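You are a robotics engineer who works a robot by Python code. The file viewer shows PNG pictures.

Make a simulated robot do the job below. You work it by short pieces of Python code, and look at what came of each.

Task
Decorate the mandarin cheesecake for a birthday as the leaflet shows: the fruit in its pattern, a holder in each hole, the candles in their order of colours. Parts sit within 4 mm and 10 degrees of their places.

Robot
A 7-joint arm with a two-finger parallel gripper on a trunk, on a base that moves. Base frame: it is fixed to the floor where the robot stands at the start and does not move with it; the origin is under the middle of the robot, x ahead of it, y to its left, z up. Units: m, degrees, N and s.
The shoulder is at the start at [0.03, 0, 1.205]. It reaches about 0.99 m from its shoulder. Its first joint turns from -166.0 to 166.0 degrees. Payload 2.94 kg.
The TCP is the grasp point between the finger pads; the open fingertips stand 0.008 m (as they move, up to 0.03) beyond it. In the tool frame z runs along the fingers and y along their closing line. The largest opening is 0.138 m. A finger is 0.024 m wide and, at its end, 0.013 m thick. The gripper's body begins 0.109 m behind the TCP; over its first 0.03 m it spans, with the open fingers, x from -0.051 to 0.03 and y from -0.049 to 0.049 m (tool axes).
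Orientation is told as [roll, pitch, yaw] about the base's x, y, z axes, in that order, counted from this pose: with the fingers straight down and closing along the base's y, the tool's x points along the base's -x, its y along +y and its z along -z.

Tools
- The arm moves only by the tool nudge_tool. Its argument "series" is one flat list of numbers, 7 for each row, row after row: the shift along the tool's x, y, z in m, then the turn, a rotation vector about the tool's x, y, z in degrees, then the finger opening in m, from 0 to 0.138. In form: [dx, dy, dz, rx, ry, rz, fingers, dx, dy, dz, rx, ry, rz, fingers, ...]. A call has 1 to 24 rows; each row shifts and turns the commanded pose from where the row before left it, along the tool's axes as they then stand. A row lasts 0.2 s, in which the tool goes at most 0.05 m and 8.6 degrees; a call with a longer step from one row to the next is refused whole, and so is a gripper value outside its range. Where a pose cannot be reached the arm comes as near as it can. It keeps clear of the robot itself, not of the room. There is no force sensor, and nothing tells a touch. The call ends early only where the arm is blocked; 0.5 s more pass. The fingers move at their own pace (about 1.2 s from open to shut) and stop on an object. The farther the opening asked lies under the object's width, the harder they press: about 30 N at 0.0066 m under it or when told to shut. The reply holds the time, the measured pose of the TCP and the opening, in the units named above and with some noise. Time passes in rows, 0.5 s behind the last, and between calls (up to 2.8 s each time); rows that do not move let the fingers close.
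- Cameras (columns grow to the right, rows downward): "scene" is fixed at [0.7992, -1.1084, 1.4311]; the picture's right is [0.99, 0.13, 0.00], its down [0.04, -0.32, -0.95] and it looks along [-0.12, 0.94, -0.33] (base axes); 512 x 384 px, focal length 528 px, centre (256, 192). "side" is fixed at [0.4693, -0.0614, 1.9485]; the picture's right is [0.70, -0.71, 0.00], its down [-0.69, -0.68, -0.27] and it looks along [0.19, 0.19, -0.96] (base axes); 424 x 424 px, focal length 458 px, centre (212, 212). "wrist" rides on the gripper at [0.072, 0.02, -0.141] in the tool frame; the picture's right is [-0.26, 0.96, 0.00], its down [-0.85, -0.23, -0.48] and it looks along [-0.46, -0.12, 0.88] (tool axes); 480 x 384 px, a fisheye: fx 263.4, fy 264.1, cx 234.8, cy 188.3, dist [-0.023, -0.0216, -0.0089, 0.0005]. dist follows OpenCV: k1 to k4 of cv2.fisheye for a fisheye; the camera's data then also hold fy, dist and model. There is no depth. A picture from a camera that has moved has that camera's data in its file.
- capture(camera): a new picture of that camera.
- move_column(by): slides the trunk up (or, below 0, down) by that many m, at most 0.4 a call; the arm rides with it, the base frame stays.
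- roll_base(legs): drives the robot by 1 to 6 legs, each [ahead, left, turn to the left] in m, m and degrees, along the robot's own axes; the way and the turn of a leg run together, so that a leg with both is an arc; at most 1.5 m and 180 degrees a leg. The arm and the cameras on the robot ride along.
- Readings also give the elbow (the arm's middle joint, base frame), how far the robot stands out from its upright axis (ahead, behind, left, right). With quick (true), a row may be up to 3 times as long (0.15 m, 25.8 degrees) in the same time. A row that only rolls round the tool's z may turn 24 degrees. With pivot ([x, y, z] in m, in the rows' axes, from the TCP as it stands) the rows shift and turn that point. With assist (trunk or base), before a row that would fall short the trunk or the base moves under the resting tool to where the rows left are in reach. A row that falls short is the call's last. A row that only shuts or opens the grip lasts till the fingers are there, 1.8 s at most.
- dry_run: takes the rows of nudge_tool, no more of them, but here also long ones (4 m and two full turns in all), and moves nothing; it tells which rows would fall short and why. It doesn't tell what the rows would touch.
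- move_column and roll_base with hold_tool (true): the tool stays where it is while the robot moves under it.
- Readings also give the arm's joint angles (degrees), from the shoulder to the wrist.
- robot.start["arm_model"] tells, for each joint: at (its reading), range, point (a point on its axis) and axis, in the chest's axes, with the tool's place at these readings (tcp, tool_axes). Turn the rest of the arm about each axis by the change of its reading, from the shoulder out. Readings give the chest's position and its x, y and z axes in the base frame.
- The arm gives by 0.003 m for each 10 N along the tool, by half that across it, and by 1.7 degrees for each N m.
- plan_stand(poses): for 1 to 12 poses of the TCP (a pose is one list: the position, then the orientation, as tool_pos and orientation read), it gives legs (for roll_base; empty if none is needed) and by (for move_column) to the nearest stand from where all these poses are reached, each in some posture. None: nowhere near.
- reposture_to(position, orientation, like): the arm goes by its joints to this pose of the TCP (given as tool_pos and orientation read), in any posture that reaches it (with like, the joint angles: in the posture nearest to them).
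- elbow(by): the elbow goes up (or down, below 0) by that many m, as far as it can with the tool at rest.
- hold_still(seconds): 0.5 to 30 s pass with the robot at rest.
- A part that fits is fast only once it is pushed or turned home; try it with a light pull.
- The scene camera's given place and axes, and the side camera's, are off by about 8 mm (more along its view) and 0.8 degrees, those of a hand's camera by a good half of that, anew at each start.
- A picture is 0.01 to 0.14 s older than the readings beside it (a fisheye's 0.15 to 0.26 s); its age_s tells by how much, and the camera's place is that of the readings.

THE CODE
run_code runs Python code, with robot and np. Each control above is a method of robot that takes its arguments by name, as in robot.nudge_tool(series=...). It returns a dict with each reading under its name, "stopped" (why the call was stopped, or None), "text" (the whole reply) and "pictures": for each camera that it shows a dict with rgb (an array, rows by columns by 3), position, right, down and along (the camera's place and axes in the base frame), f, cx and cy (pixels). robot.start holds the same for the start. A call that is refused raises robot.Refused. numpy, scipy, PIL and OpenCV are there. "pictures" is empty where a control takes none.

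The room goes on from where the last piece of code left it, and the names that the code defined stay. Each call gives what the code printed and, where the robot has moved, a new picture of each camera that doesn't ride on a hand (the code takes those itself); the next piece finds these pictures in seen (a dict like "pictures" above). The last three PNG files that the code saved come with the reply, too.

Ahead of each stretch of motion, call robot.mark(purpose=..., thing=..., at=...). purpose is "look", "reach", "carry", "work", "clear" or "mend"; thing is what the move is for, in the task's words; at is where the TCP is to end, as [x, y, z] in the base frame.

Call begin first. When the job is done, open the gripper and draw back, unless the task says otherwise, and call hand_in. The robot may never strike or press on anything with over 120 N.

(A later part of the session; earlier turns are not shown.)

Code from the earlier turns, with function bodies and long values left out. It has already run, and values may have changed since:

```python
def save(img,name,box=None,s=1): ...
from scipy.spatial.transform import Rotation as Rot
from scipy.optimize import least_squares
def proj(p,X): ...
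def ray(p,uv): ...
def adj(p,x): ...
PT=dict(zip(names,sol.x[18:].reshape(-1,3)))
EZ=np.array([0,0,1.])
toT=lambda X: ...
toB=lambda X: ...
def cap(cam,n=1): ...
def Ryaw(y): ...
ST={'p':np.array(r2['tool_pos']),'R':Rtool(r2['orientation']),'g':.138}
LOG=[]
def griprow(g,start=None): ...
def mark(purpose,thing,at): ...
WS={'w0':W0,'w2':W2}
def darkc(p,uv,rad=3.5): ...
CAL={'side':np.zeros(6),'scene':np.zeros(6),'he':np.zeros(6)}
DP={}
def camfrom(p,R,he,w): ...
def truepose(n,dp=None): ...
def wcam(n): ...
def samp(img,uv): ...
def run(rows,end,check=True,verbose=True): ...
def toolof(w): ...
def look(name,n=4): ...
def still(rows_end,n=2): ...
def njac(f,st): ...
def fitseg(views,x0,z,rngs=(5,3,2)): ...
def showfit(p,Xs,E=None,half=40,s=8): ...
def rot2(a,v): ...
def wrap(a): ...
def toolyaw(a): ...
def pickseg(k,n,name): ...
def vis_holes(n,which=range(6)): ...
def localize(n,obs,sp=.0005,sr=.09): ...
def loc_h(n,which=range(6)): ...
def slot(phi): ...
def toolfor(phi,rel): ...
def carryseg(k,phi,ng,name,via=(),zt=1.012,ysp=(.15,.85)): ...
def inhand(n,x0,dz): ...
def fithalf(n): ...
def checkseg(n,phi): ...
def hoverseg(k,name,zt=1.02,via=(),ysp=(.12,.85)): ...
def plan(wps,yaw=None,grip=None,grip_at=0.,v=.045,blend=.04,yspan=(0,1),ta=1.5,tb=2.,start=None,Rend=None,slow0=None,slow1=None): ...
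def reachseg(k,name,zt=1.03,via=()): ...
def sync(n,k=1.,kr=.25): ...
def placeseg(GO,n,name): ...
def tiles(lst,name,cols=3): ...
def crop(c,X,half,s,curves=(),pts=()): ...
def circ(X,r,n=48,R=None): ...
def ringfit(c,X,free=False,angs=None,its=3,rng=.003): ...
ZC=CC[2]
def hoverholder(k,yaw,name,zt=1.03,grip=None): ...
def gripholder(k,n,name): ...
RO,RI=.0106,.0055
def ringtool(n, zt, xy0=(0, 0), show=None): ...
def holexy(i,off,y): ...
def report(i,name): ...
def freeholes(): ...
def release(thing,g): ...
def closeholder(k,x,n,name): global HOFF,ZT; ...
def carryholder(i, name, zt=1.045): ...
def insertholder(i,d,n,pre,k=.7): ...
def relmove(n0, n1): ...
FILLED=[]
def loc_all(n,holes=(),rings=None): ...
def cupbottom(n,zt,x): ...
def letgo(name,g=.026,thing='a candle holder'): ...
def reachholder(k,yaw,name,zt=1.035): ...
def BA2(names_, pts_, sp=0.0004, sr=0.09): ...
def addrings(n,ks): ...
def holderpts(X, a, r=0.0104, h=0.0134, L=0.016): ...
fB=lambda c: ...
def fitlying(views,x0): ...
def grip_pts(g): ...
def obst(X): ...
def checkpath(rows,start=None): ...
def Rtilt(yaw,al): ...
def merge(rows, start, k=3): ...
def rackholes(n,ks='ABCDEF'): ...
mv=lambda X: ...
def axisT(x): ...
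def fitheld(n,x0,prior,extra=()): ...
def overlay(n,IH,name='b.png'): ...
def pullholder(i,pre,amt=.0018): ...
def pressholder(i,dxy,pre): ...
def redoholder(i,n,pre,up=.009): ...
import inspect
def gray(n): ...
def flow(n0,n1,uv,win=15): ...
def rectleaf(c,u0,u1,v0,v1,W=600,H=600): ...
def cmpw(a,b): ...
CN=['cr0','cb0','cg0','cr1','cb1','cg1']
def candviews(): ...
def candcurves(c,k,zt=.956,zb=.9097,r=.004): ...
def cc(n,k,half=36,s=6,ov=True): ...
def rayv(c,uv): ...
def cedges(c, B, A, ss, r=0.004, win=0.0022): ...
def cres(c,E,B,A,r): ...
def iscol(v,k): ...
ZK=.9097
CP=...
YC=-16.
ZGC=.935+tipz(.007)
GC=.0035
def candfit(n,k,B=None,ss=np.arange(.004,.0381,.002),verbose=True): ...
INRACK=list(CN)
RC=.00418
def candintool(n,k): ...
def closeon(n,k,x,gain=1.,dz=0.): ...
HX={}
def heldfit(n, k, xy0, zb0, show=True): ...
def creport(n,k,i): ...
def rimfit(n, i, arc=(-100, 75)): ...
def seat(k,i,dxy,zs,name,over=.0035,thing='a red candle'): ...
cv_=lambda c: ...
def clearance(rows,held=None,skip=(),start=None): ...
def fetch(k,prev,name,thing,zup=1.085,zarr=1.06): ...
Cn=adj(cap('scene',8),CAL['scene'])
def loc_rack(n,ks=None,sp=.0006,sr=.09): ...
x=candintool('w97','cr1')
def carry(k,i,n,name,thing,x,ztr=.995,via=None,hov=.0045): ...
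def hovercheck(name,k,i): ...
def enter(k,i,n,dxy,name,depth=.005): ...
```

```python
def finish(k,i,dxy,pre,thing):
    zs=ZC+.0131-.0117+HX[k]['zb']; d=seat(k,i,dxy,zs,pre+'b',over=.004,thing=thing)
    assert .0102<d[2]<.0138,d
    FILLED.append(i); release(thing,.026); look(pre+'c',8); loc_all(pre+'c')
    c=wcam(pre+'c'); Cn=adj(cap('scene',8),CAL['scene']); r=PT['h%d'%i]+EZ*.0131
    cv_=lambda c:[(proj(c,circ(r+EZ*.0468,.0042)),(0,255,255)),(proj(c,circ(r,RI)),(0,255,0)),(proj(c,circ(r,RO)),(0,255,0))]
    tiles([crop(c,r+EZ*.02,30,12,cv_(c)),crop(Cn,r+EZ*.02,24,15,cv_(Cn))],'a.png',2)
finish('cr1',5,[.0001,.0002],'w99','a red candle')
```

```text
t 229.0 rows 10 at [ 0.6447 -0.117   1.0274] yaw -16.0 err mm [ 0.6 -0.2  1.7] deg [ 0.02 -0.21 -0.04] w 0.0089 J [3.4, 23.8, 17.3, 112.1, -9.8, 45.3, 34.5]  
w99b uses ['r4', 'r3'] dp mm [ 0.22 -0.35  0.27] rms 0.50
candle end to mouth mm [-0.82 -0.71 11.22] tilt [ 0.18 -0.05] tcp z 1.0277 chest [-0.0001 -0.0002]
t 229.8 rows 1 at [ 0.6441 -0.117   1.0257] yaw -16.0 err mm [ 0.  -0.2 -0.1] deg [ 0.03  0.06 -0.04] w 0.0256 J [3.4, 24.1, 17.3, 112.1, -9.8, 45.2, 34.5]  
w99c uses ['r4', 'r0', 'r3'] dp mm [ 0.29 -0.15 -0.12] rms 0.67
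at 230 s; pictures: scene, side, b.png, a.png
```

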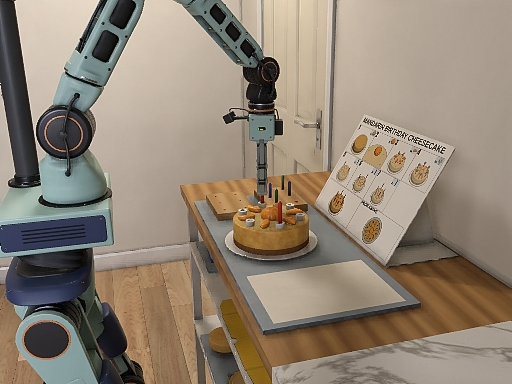

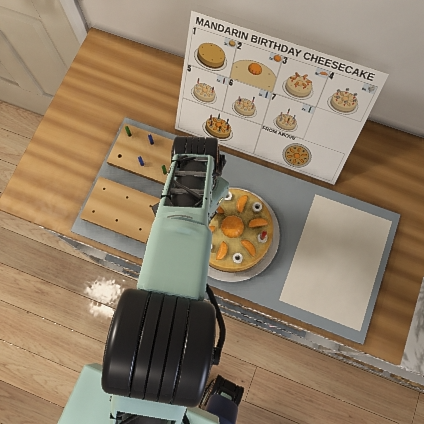

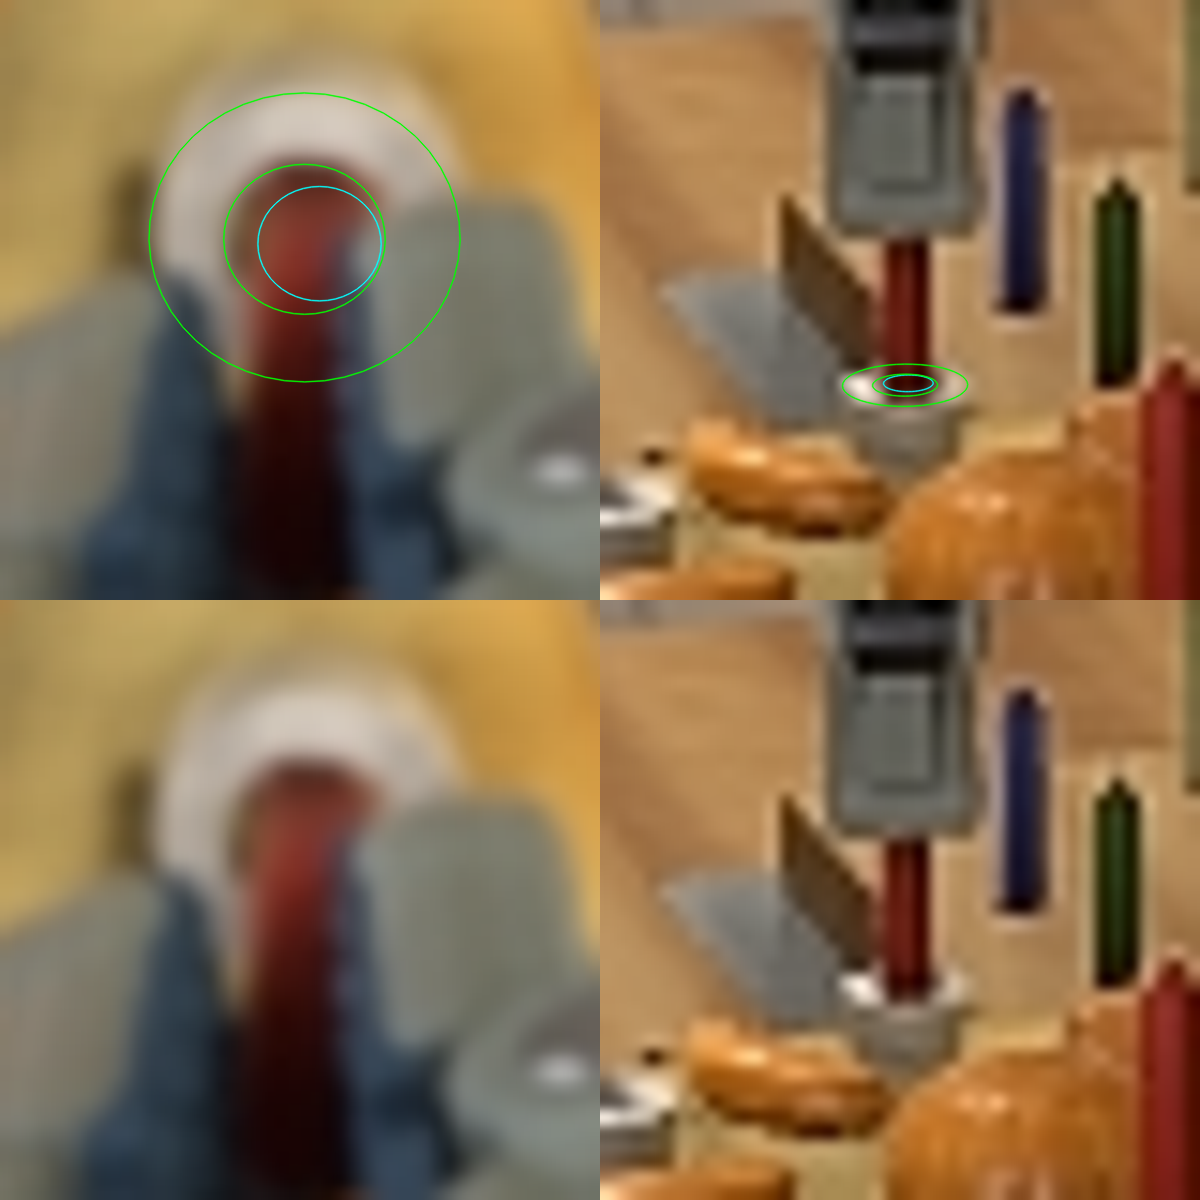

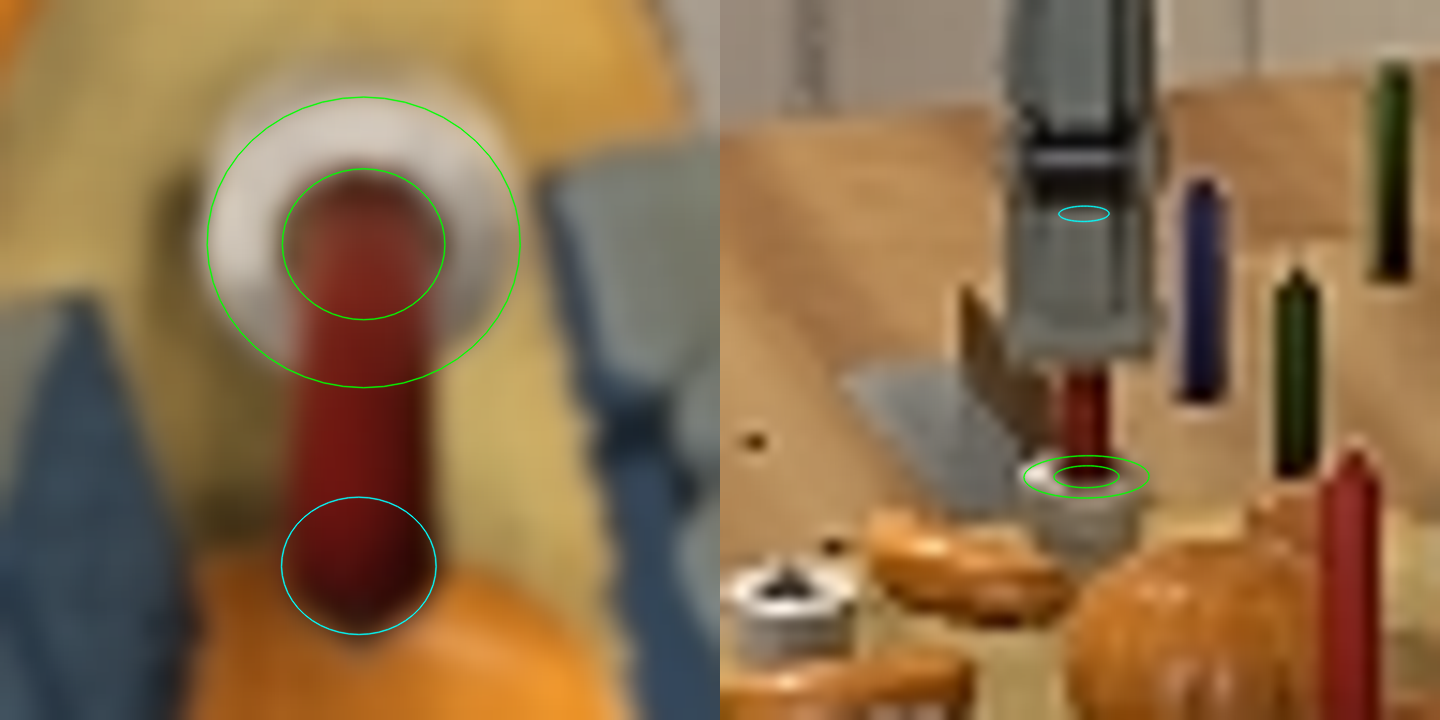

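```python
def fetch(k,prev,name,thing,zup=1.085,zarr=1.06,bias=(.0014,.0008,.001)):
    sync(prev,.4,.3); p0=toT(ST['p']); q=np.array(CP[k])+bias[:2]
    rows,e=still(plan([[p0[0],p0[1],zup],[q[0],q[1],zarr],[q[0],q[1],ZGC+bias[2]]],yaw=YC,v=.04,blend=[(.022,.05),(.06,.055)],ta=1.5,tb=2.5,slow0=(.012,.014),slow1=(.02,.012)),2)
    print(len(rows)); o=clearance(rows); assert min(min(v) for v in o.values())>.005
    mark('reach',thing,[q[0],q[1],ZGC]); run(rows,e); look(name); loc_rack(name); x=candintool(name,k)
    c=wcam(name); save(c['rgb'],'a.png',None,2); tiles([cc(name,k,36,10)],'b.png',1); return x
x=fetch('cb0','w99c','w100','a blue candle')
```

```text
16
{'P2': 98, 'P5': 8, 'cb0': 7, 'cg0': 15, 'cb1': 38, 'cg1': 41, 'cake': 26, 'leaf': 68}
t 233.1 rows 16 at [0.7851 0.0724 0.9642] yaw -16.1 err mm [-0.7 -0.3 -0.1] deg [ 0.03  0.07 -0.07] w 0.0256 J [-17.9, 56.3, 14.9, 64.4, -14.1, 61.0, 48.4]  
w100 uses {'cb0': 26, 'cg0': 26, 'cb1': 26, 'cg1': 26} ['kC', 'kF', 'ecr1'] dp mm [ 0.04 -0.21 -0.68] deg [ 0.03 -0.03 -0.13] rms 0.26
cb0 in tool mm [ 0.61 -0.29 20.96] tilt [-0.04  0.01] tcp [0.7851 0.072  0.964 ]
at 233 s; pictures: scene, side, a.png, b.png
```

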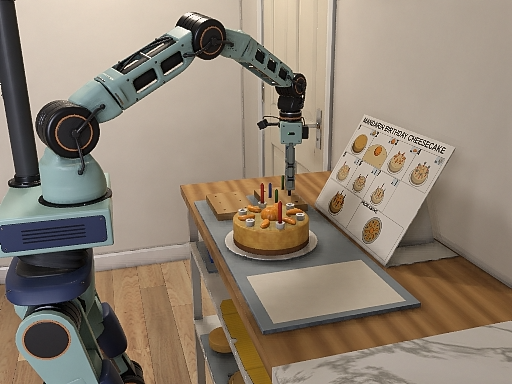

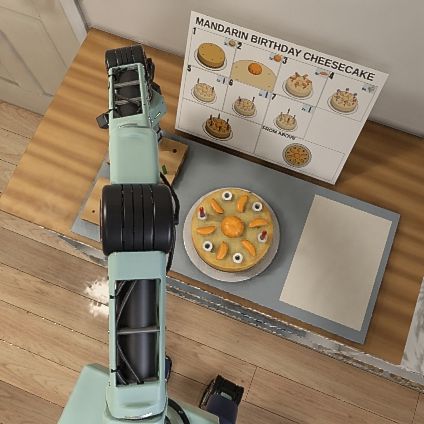

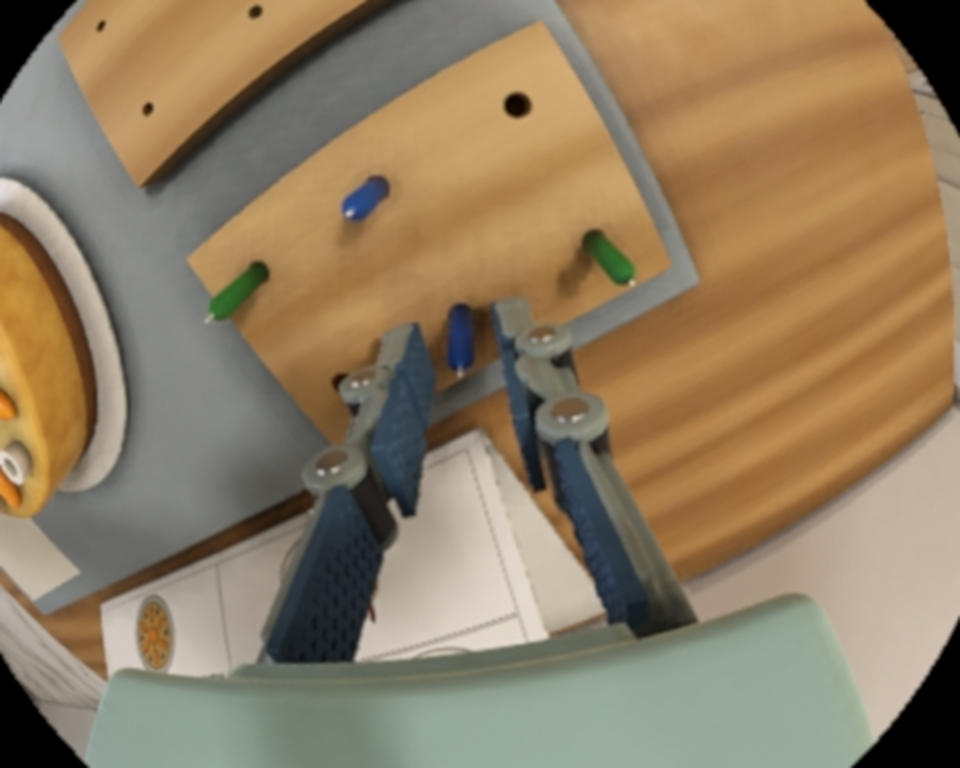

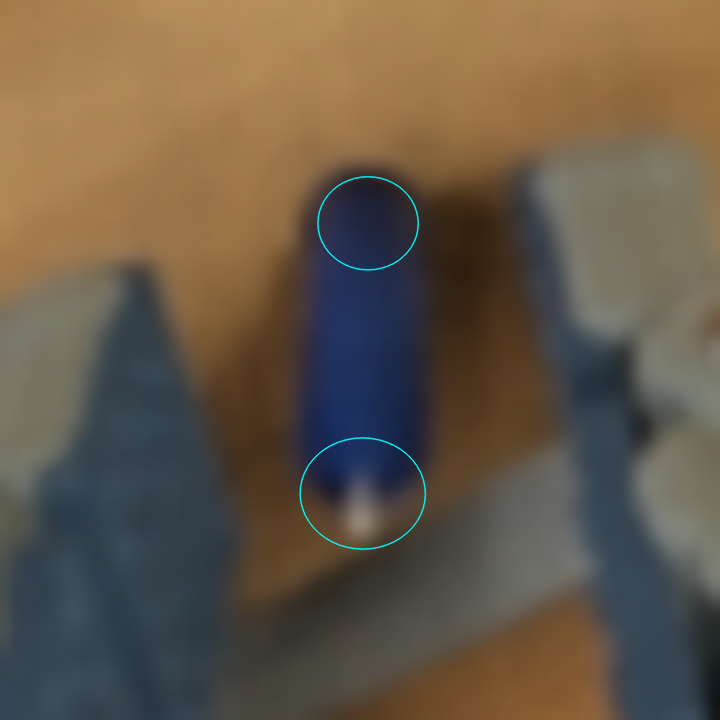

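```python
def grab(k,name):
    run(*griprow(GC)); INRACK.remove(k); look(name); loc_rack(name); x=candintool(name,k); assert .007<LOG[-1]['gripper_width']<.0105; return x
def carry(k,i,n,name,thing,x,ztr=.995,via=None,hov=.0045,bias=(0,.0007)):
    p,R=truepose(n); HX[k]=dict(xy=np.array([x[0],0.]),zr=toT(p)[2]-ZK); zb=HX[k]['zb']=HX[k]['zr']+.017
    sync(n,.3,.3); p0=toT(ST['p']); r=PT['r%d'%i]; tg=toT(r-Ryaw(YC)@np.r_[HX[k]['xy'],0])+np.r_[bias,0]; zh=tg[2]+hov+zb
    wps=[[p0[0],p0[1],ztr+zb]]+([[v[0],v[1],ztr+zb] for v in via] if via else [])+[[tg[0],tg[1],ztr+zb],[tg[0],tg[1],zh]]
    bl=[(.035,.06)]+[(.05,.05)]*(len(wps)-3)+[(.04,min(.03,ztr+zb-zh-.004))]
    rows,e=still(plan(wps,yaw=YC,v=.04,blend=bl,ta=1.5,tb=2.5,slow0=(.02,.0055),slow1=(.01,.009)),2)
    print(len(rows)); o=clearance(rows,zb); assert min(min(v) for kk,v in o.items() if kk!='cake')>.012 and min(o['cake'][:-10])>.008
    mark('carry',thing,[tg[0],tg[1],tg[2]-.0115+zb]); run(rows,e); look(name); loc_all(name); return hovercheck(name,k,i)
x=grab('cb0','w101'); d=carry('cb0',1,'w101','w102','a blue candle',x)
```

```text
t 234.2 rows 1 at [0.7854 0.0726 0.9642] yaw -16.1 err mm [-0.4 -0.1 -0.2] deg [ 0.06  0.03 -0.07] w 0.0088 J [-17.9, 56.3, 14.9, 64.4, -14.1, 60.9, 48.4]  
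w101 uses {'cg0': 26, 'cb1': 26, 'cg1': 26} ['kC', 'kF', 'ecr0', 'ecr1'] dp mm [-0.23 -0.45 -0.53] deg [ 0.03 -0.03 -0.11] rms 0.25
cb0 in tool mm [ 0.58 -0.21 21.09] tilt [-0.02  0.03] tcp [0.785  0.0719 0.9641]
21
{'P2': 41, 'P5': 72, 'cg0': 26, 'cb1': 38, 'cg1': 51, 'cake': 4, 'leaf': 62}
t 238.5 rows 21 at [ 0.7077 -0.2242  1.0432] yaw -16.1 err mm [ 0.3 -0.5 -0.3] deg [ 0.03  0.06 -0.08] w 0.0088 J [14.7, 29.8, 16.0, 99.0, -9.9, 52.6, 20.5]  
w102 uses ['r0', 'r3'] dp mm [ 0.16  0.2  -0.08] rms 0.17
left edge mm [np.float64(5.9), np.float64(5.7), np.float64(4.8), np.float64(3.9), np.float64(3.6), np.float64(3.6), np.float64(3.7), np.float64(3.6), np.float64(3.6), np.float64(3.3)] right [np.float64(-4.1), np.float64(-4.0), np.float64(-3.9), np.float64(-3.8)]
candle end to mouth mm [-0.27 -0.54 -4.19] tilt [-0.03 -0.  ] tcp z 1.0432 chest [0. 0.]
at 239 s; pictures: scene, side, b.png, a.png
```

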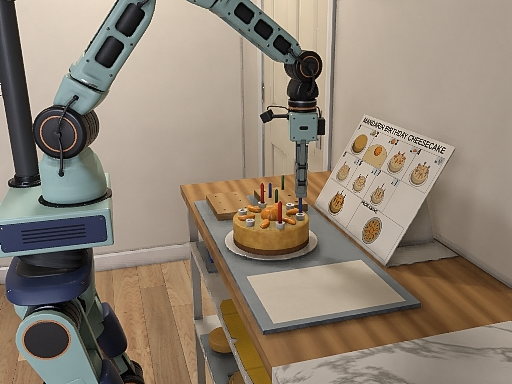

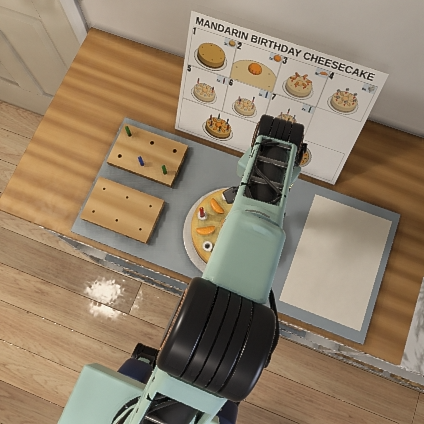

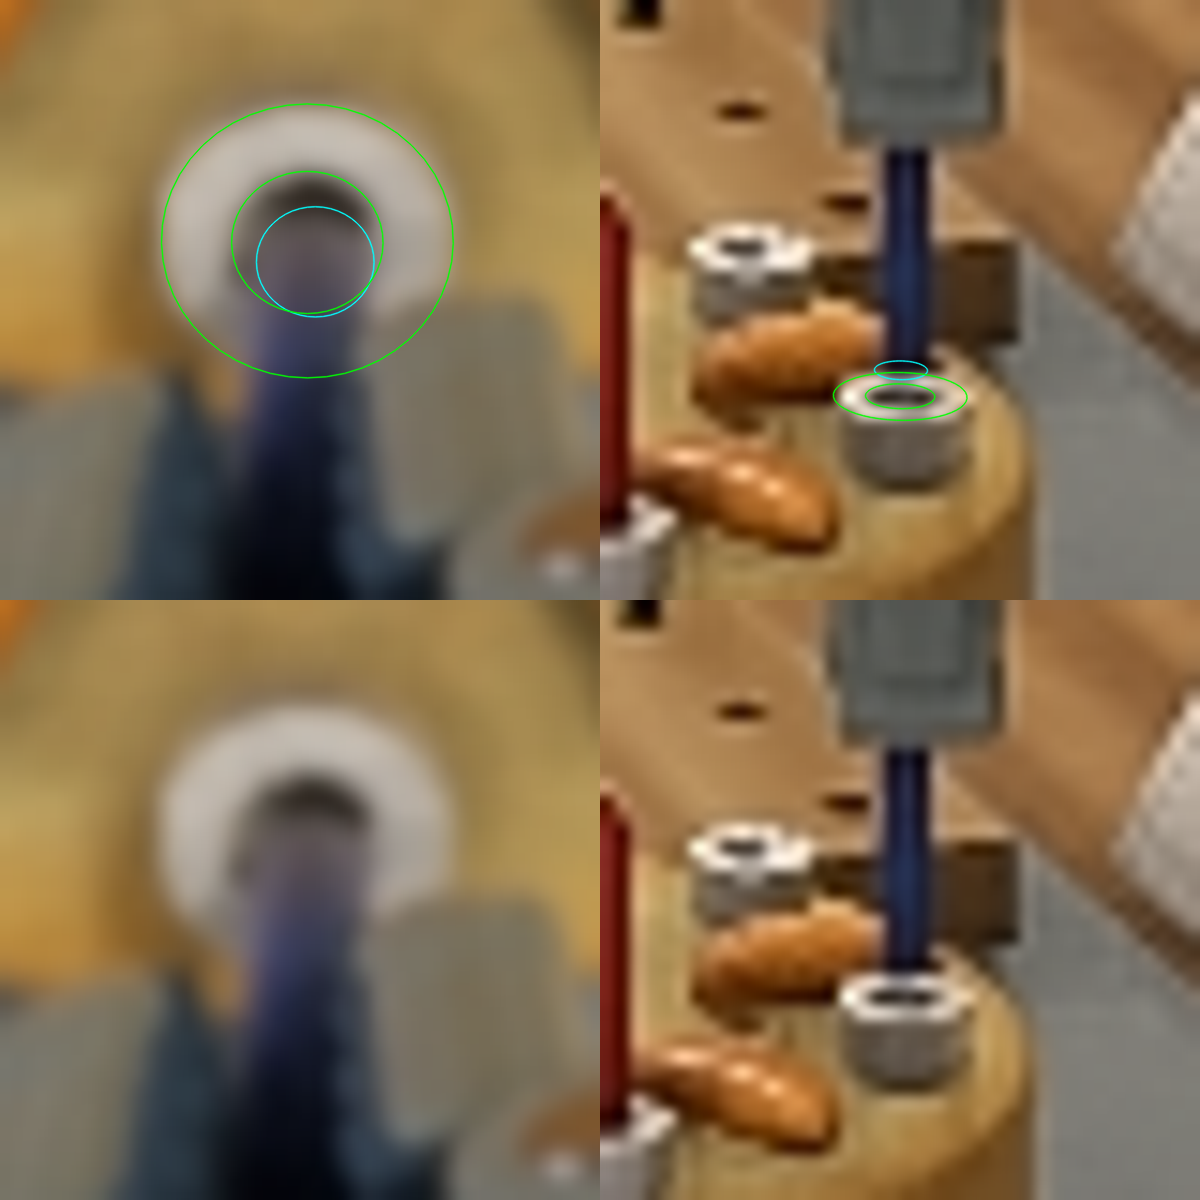

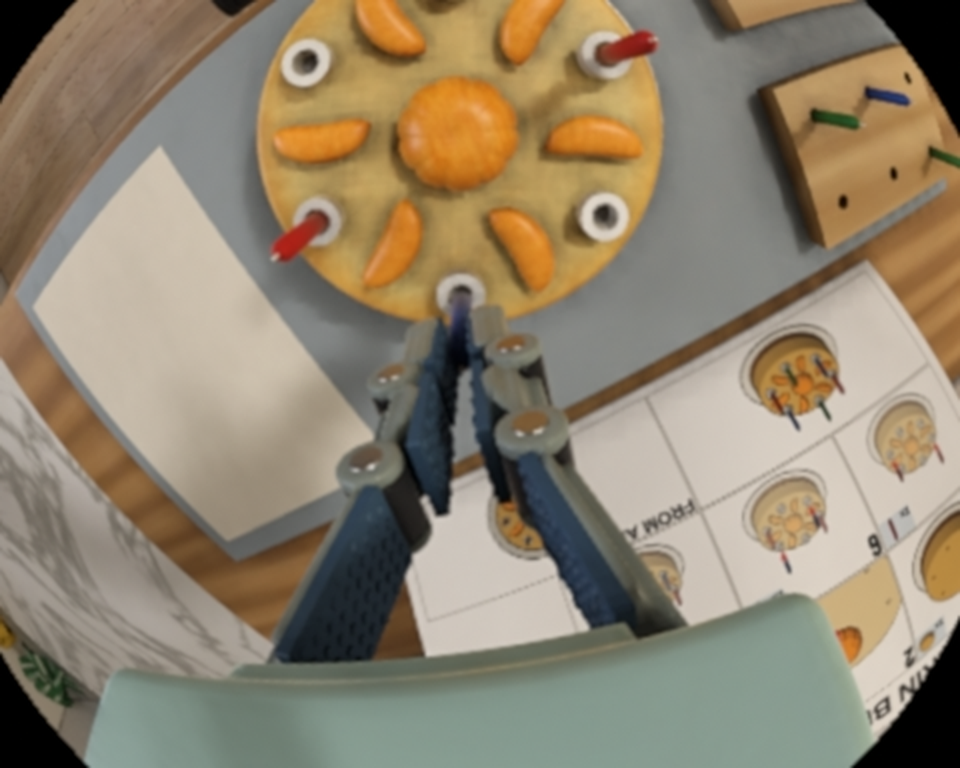

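```python
d=enter('cb0',1,'w102',[-.0003,-.0003],'w103a')
assert d[2]>.003 and np.hypot(*d[:2])<.0016
finish('cb0',1,np.clip(d[:2]*.5,-.0006,.0006),'w103','a blue candle')
```

```text
t 239.8 rows 6 at [ 0.7072 -0.2243  1.0347] yaw -16.1 err mm [ 0.2 -0.3  0.4] deg [ 0.01  0.06 -0.11] w 0.0088 J [14.5, 30.4, 15.7, 99.6, -10.1, 51.4, 20.7]  
w103a uses ['r0', 'r3'] dp mm [ 0.22  0.24 -0.14] rms 0.25
candle end to mouth mm [ 0.7  -0.89  4.55] tilt [-0.05 -0.01] tcp z 1.0345 chest [0. 0.]
t 241.9 rows 10 at [ 0.7081 -0.2245  1.028 ] yaw -16.1 err mm [ 0.7 -0.   1.7] deg [ 0.03  0.04 -0.09] w 0.0088 J [14.4, 31.3, 15.5, 99.5, -10.3, 50.6, 20.7]  
w103b uses ['r0', 'r3'] dp mm [ 0.17  0.05 -0.21] rms 0.27
candle end to mouth mm [-0.71  0.33 11.22] tilt [-0.05 -0.03] tcp z 1.0278 chest [-0.0004 -0.0001]
t 242.7 rows 1 at [ 0.7081 -0.225   1.0258] yaw -16.0 err mm [ 0.7 -0.6 -0.5] deg [-0.    0.05 -0.04] w 0.0257 J [14.3, 31.4, 15.4, 99.7, -10.4, 50.3, 20.7]  
w103c uses ['r0', 'r3'] dp mm [ 0.21  0.22 -0.23] rms 0.32
at 243 s; pictures: scene, side, b.png, a.png
```

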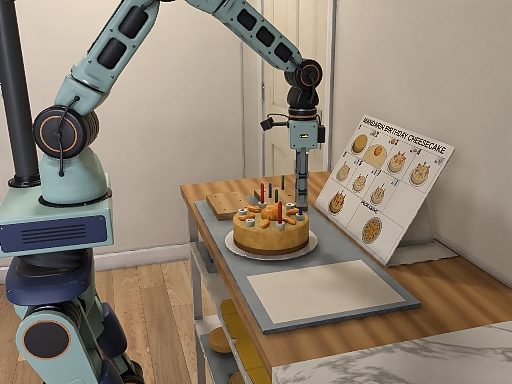

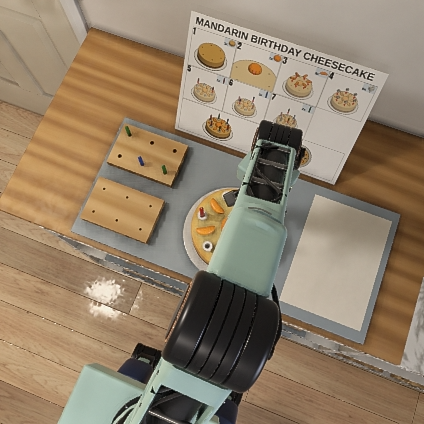

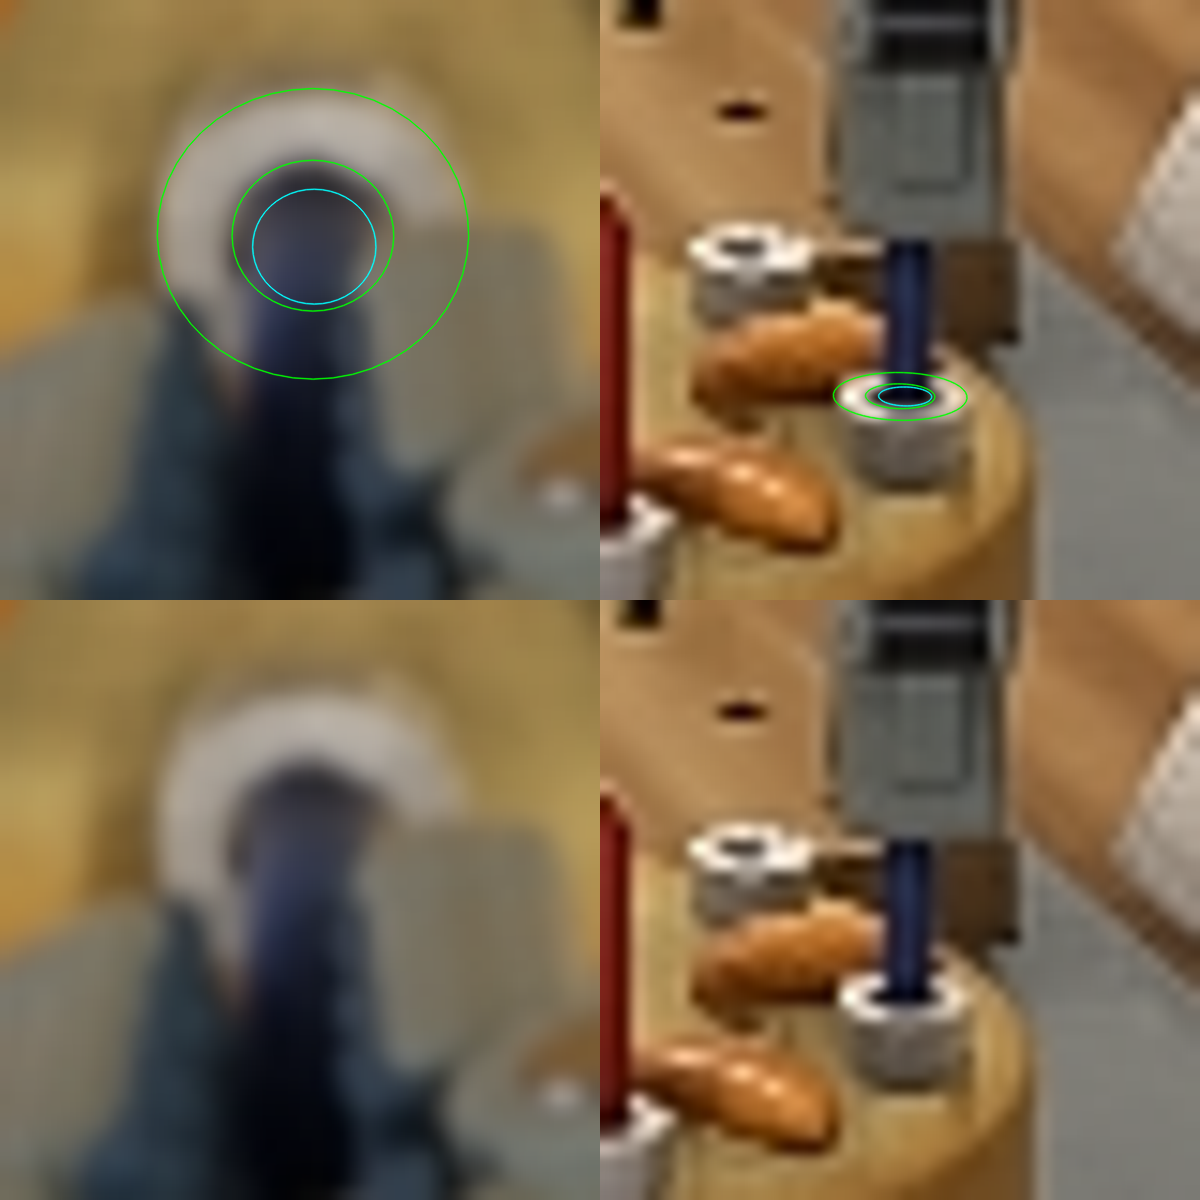

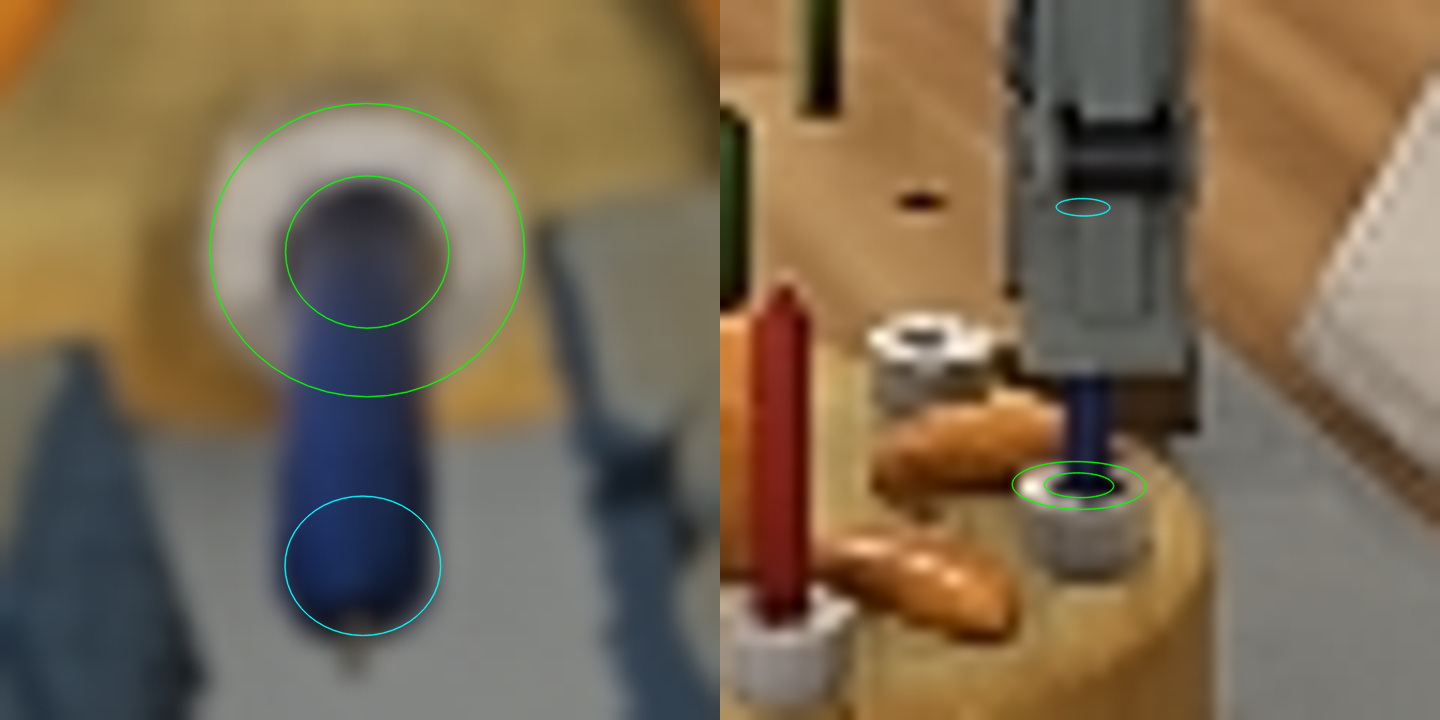

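```python
x=fetch('cb1','w103c','w104','a blue candle',bias=(.001,.0007,.0008))
```

```text
18
{'P2': 32, 'P5': 52, 'P1': 8, 'cg0': 39, 'cb1': 7, 'cg1': 17, 'cake': 33, 'leaf': 120}
t 246.4 rows 18 at [0.7244 0.0721 0.9653] yaw -16.0 err mm [-1.1 -0.3  1.1] deg [ 0.03  0.04 -0.03] w 0.0257 J [-17.6, 47.9, 16.6, 81.4, -15.4, 52.9, 53.4]  
w104 uses {'cg0': 26, 'cb1': 26, 'cg1': 18} ['kA', 'kB', 'kC', 'kF', 'ecr1'] dp mm [ 0.44 -0.03 -0.38] deg [ 0.04 -0.01 -0.1 ] rms 0.33
cb1 in tool mm [-0.13 -0.48 22.01] tilt [-0.04 -0.01] tcp [0.7245 0.0722 0.965 ]
at 246 s; pictures: scene, side, a.png, b.png
```

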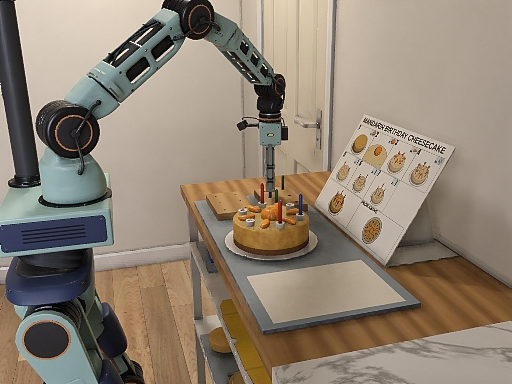

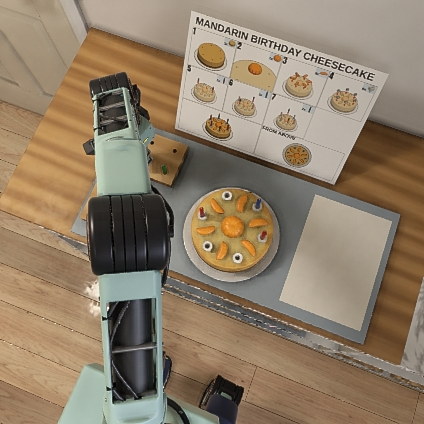

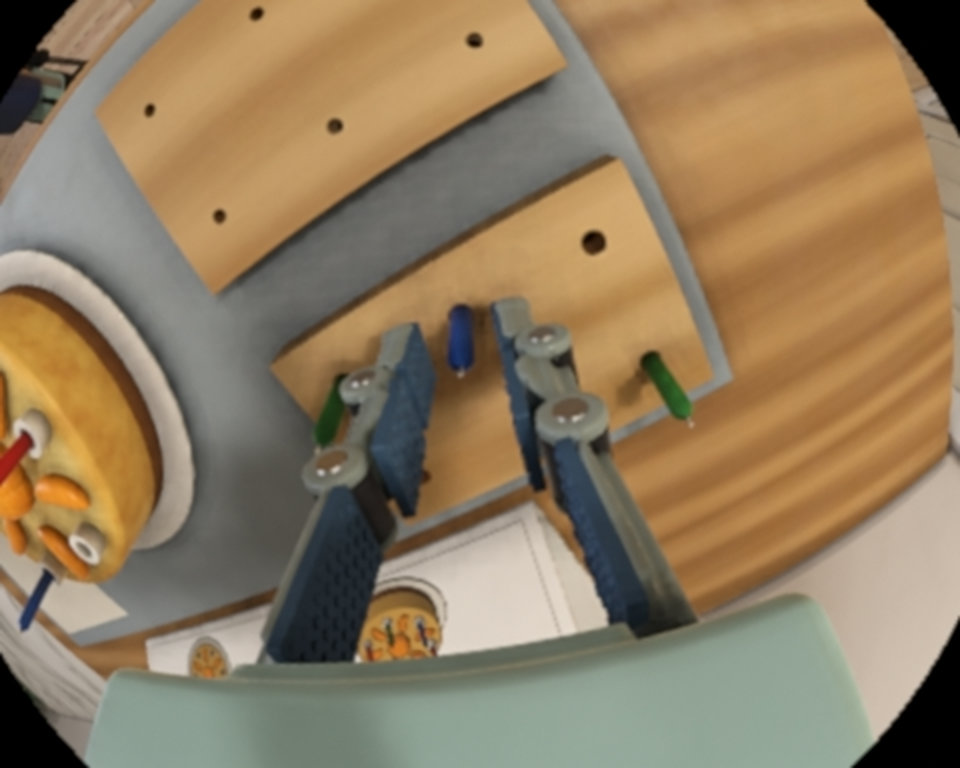

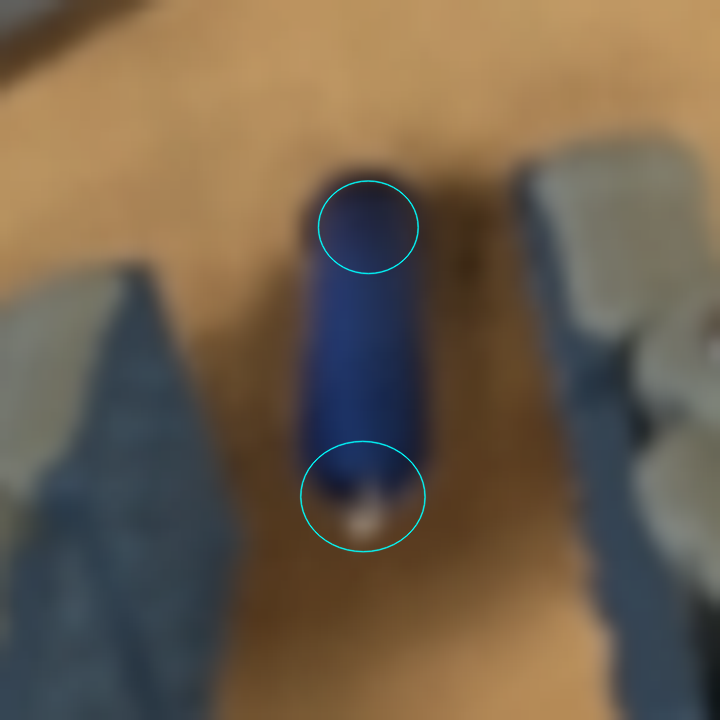

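```python
x=grab('cb1','w105'); d=carry('cb1',4,'w105','w106','a blue candle',x,ztr=1.0,bias=(0,.0005))
```

```text
t 247.5 rows 1 at [0.7245 0.0721 0.9653] yaw -16.0 err mm [-1.  -0.3  1.1] deg [ 0.03  0.04 -0.03] w 0.0089 J [-17.6, 47.9, 16.6, 81.4, -15.4, 52.9, 53.4]  
w105 uses {'cg0': 26, 'cg1': 26} ['kA', 'kB', 'kC', 'kF', 'ecr1'] dp mm [ 0.36 -0.09 -0.52] deg [ 0.05 -0.01 -0.09] rms 0.31
cb1 in tool mm [-0.12 -0.41 21.87] tilt [-0.03 -0.  ] tcp [0.7245 0.0721 0.9649]
20
{'P2': 90, 'P5': 24, 'P1': 118, 'cg0': 49, 'cg1': 28, 'cake': 5, 'leaf': 114}
t 251.6 rows 20 at [ 0.5852 -0.1533  1.0447] yaw -16.0 err mm [1.3 0.1 0.5] deg [ 0.03 -0.   -0.03] w 0.0089 J [8.2, 13.5, 16.8, 123.7, -5.6, 43.4, 27.3]  
w106 uses ['r3'] dp mm [-0.1  -0.53  0.23] rms 0.52
left edge mm [np.float64(4.6), np.float64(4.2), np.float64(4.2), np.float64(3.9), np.float64(3.8), np.float64(4.2), np.float64(4.1), np.float64(3.9), np.float64(3.9), np.float64(3.8)] right [np.float64(-4.7), np.float64(-4.4), np.float64(-4.1), np.float64(-3.8)]
candle end to mouth mm [-0.67  0.2  -5.48] tilt [-0.02 -0.05] tcp z 1.0452 chest [-0.0001  0.    ]
at 252 s; pictures: scene, side, b.png, a.png
```

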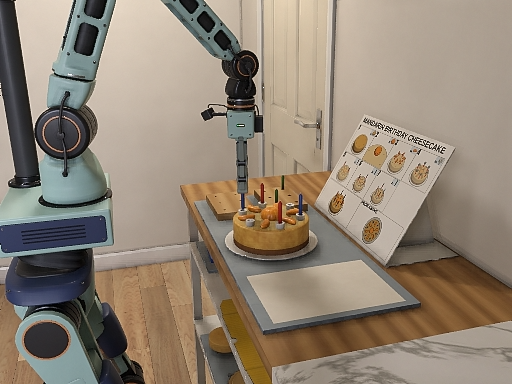

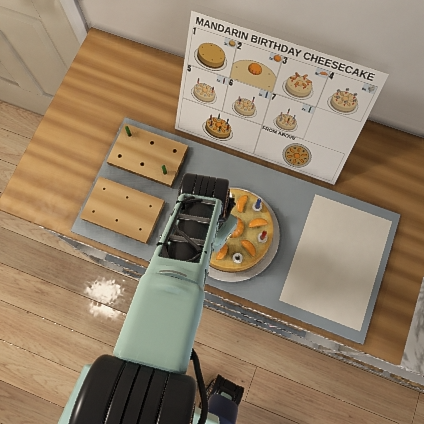

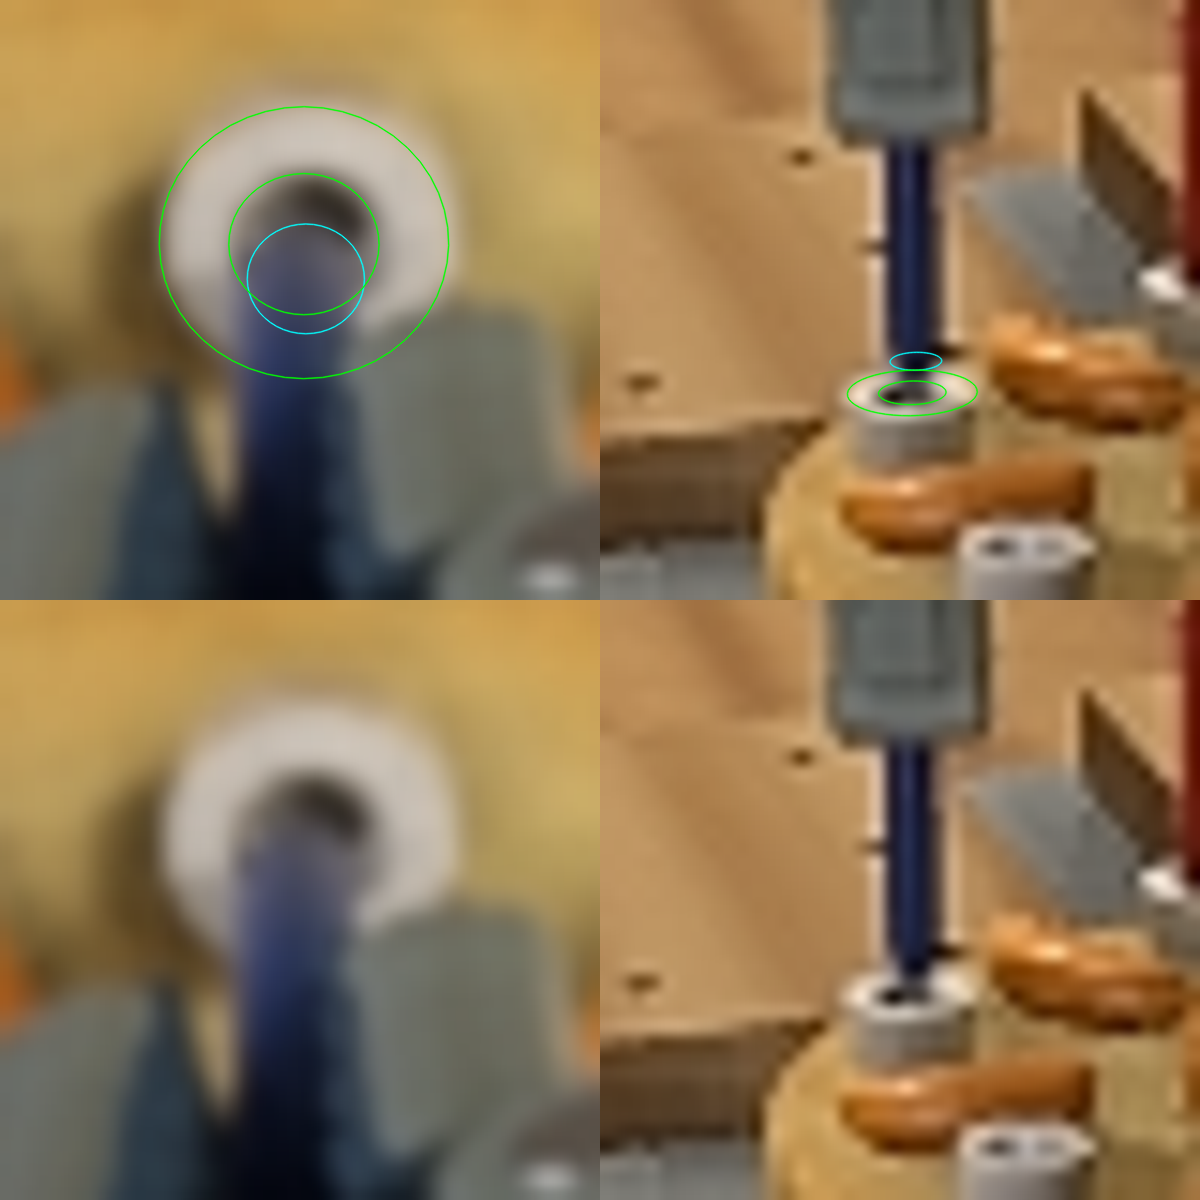

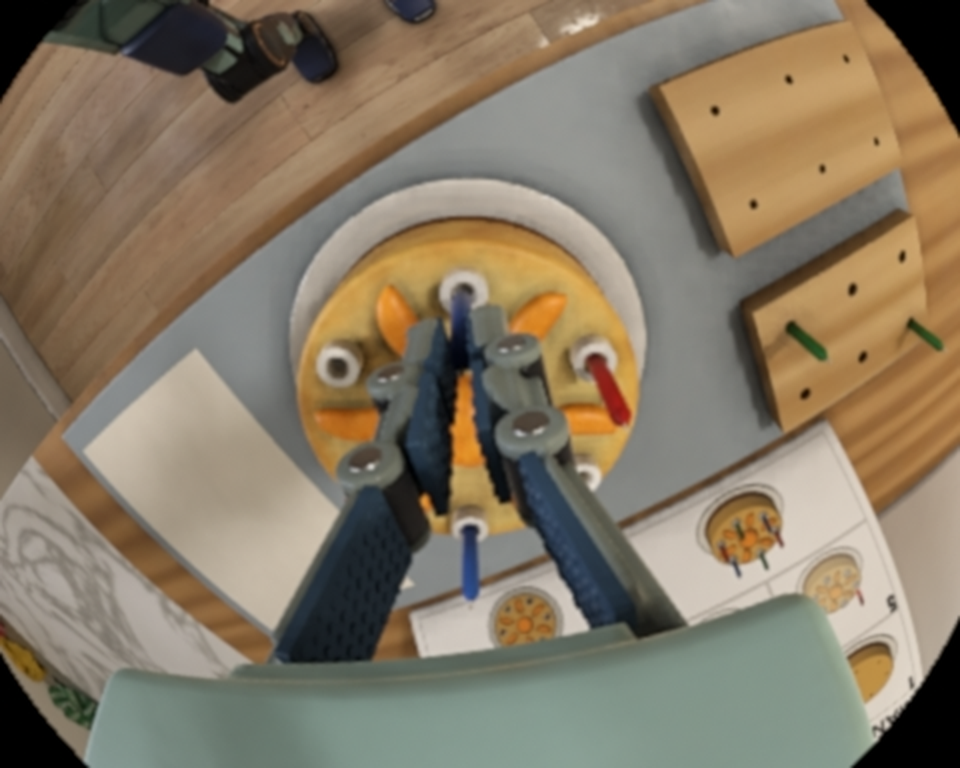

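```python
d=enter('cb1',4,'w106',[-.0005,.0007],'w107a')
assert d[2]>.003 and np.hypot(*d[:2])<.0018
finish('cb1',4,np.clip((d[:2]+[0,.0004])*.4,-.0005,.0005),'w107','a blue candle')
```

```text
t 252.9 rows 6 at [ 0.5855 -0.153   1.0349] yaw -16.0 err mm [ 2.  -0.3  1.2] deg [ 0.    0.07 -0.04] w 0.0089 J [7.8, 14.6, 16.6, 124.2, -6.2, 42.0, 28.0]  
w107a uses ['r3'] dp mm [-0.22 -0.21  0.04] rms 0.28
candle end to mouth mm [-0.82 -0.6   4.91] tilt [-0.07 -0.01] tcp z 1.0348 chest [0. 0.]
t 255.0 rows 10 at [ 0.5835 -0.1529  1.0286] yaw -16.1 err mm [ 0.4 -0.1  1.6] deg [-0.   -0.21 -0.06] w 0.0089 J [7.5, 15.1, 16.4, 124.9, -6.6, 40.6, 28.5]  
w107b uses ['r3'] dp mm [ 0.25 -0.24  0.21] rms 0.36
candle end to mouth mm [ 0.23 -0.75 10.59] tilt [ 0.19 -0.06] tcp z 1.0291 chest [-0.0001  0.    ]
t 255.8 rows 1 at [ 0.5827 -0.1525  1.0278] yaw -16.1 err mm [-0.4  0.3  0.7] deg [ 0.02 -0.1  -0.06] w 0.0262 J [7.5, 15.2, 16.4, 125.0, -6.6, 40.5, 28.5]  
w107c uses [] dp mm [0. 0. 0.]
at 256 s; pictures: scene, side, b.png, a.png
```

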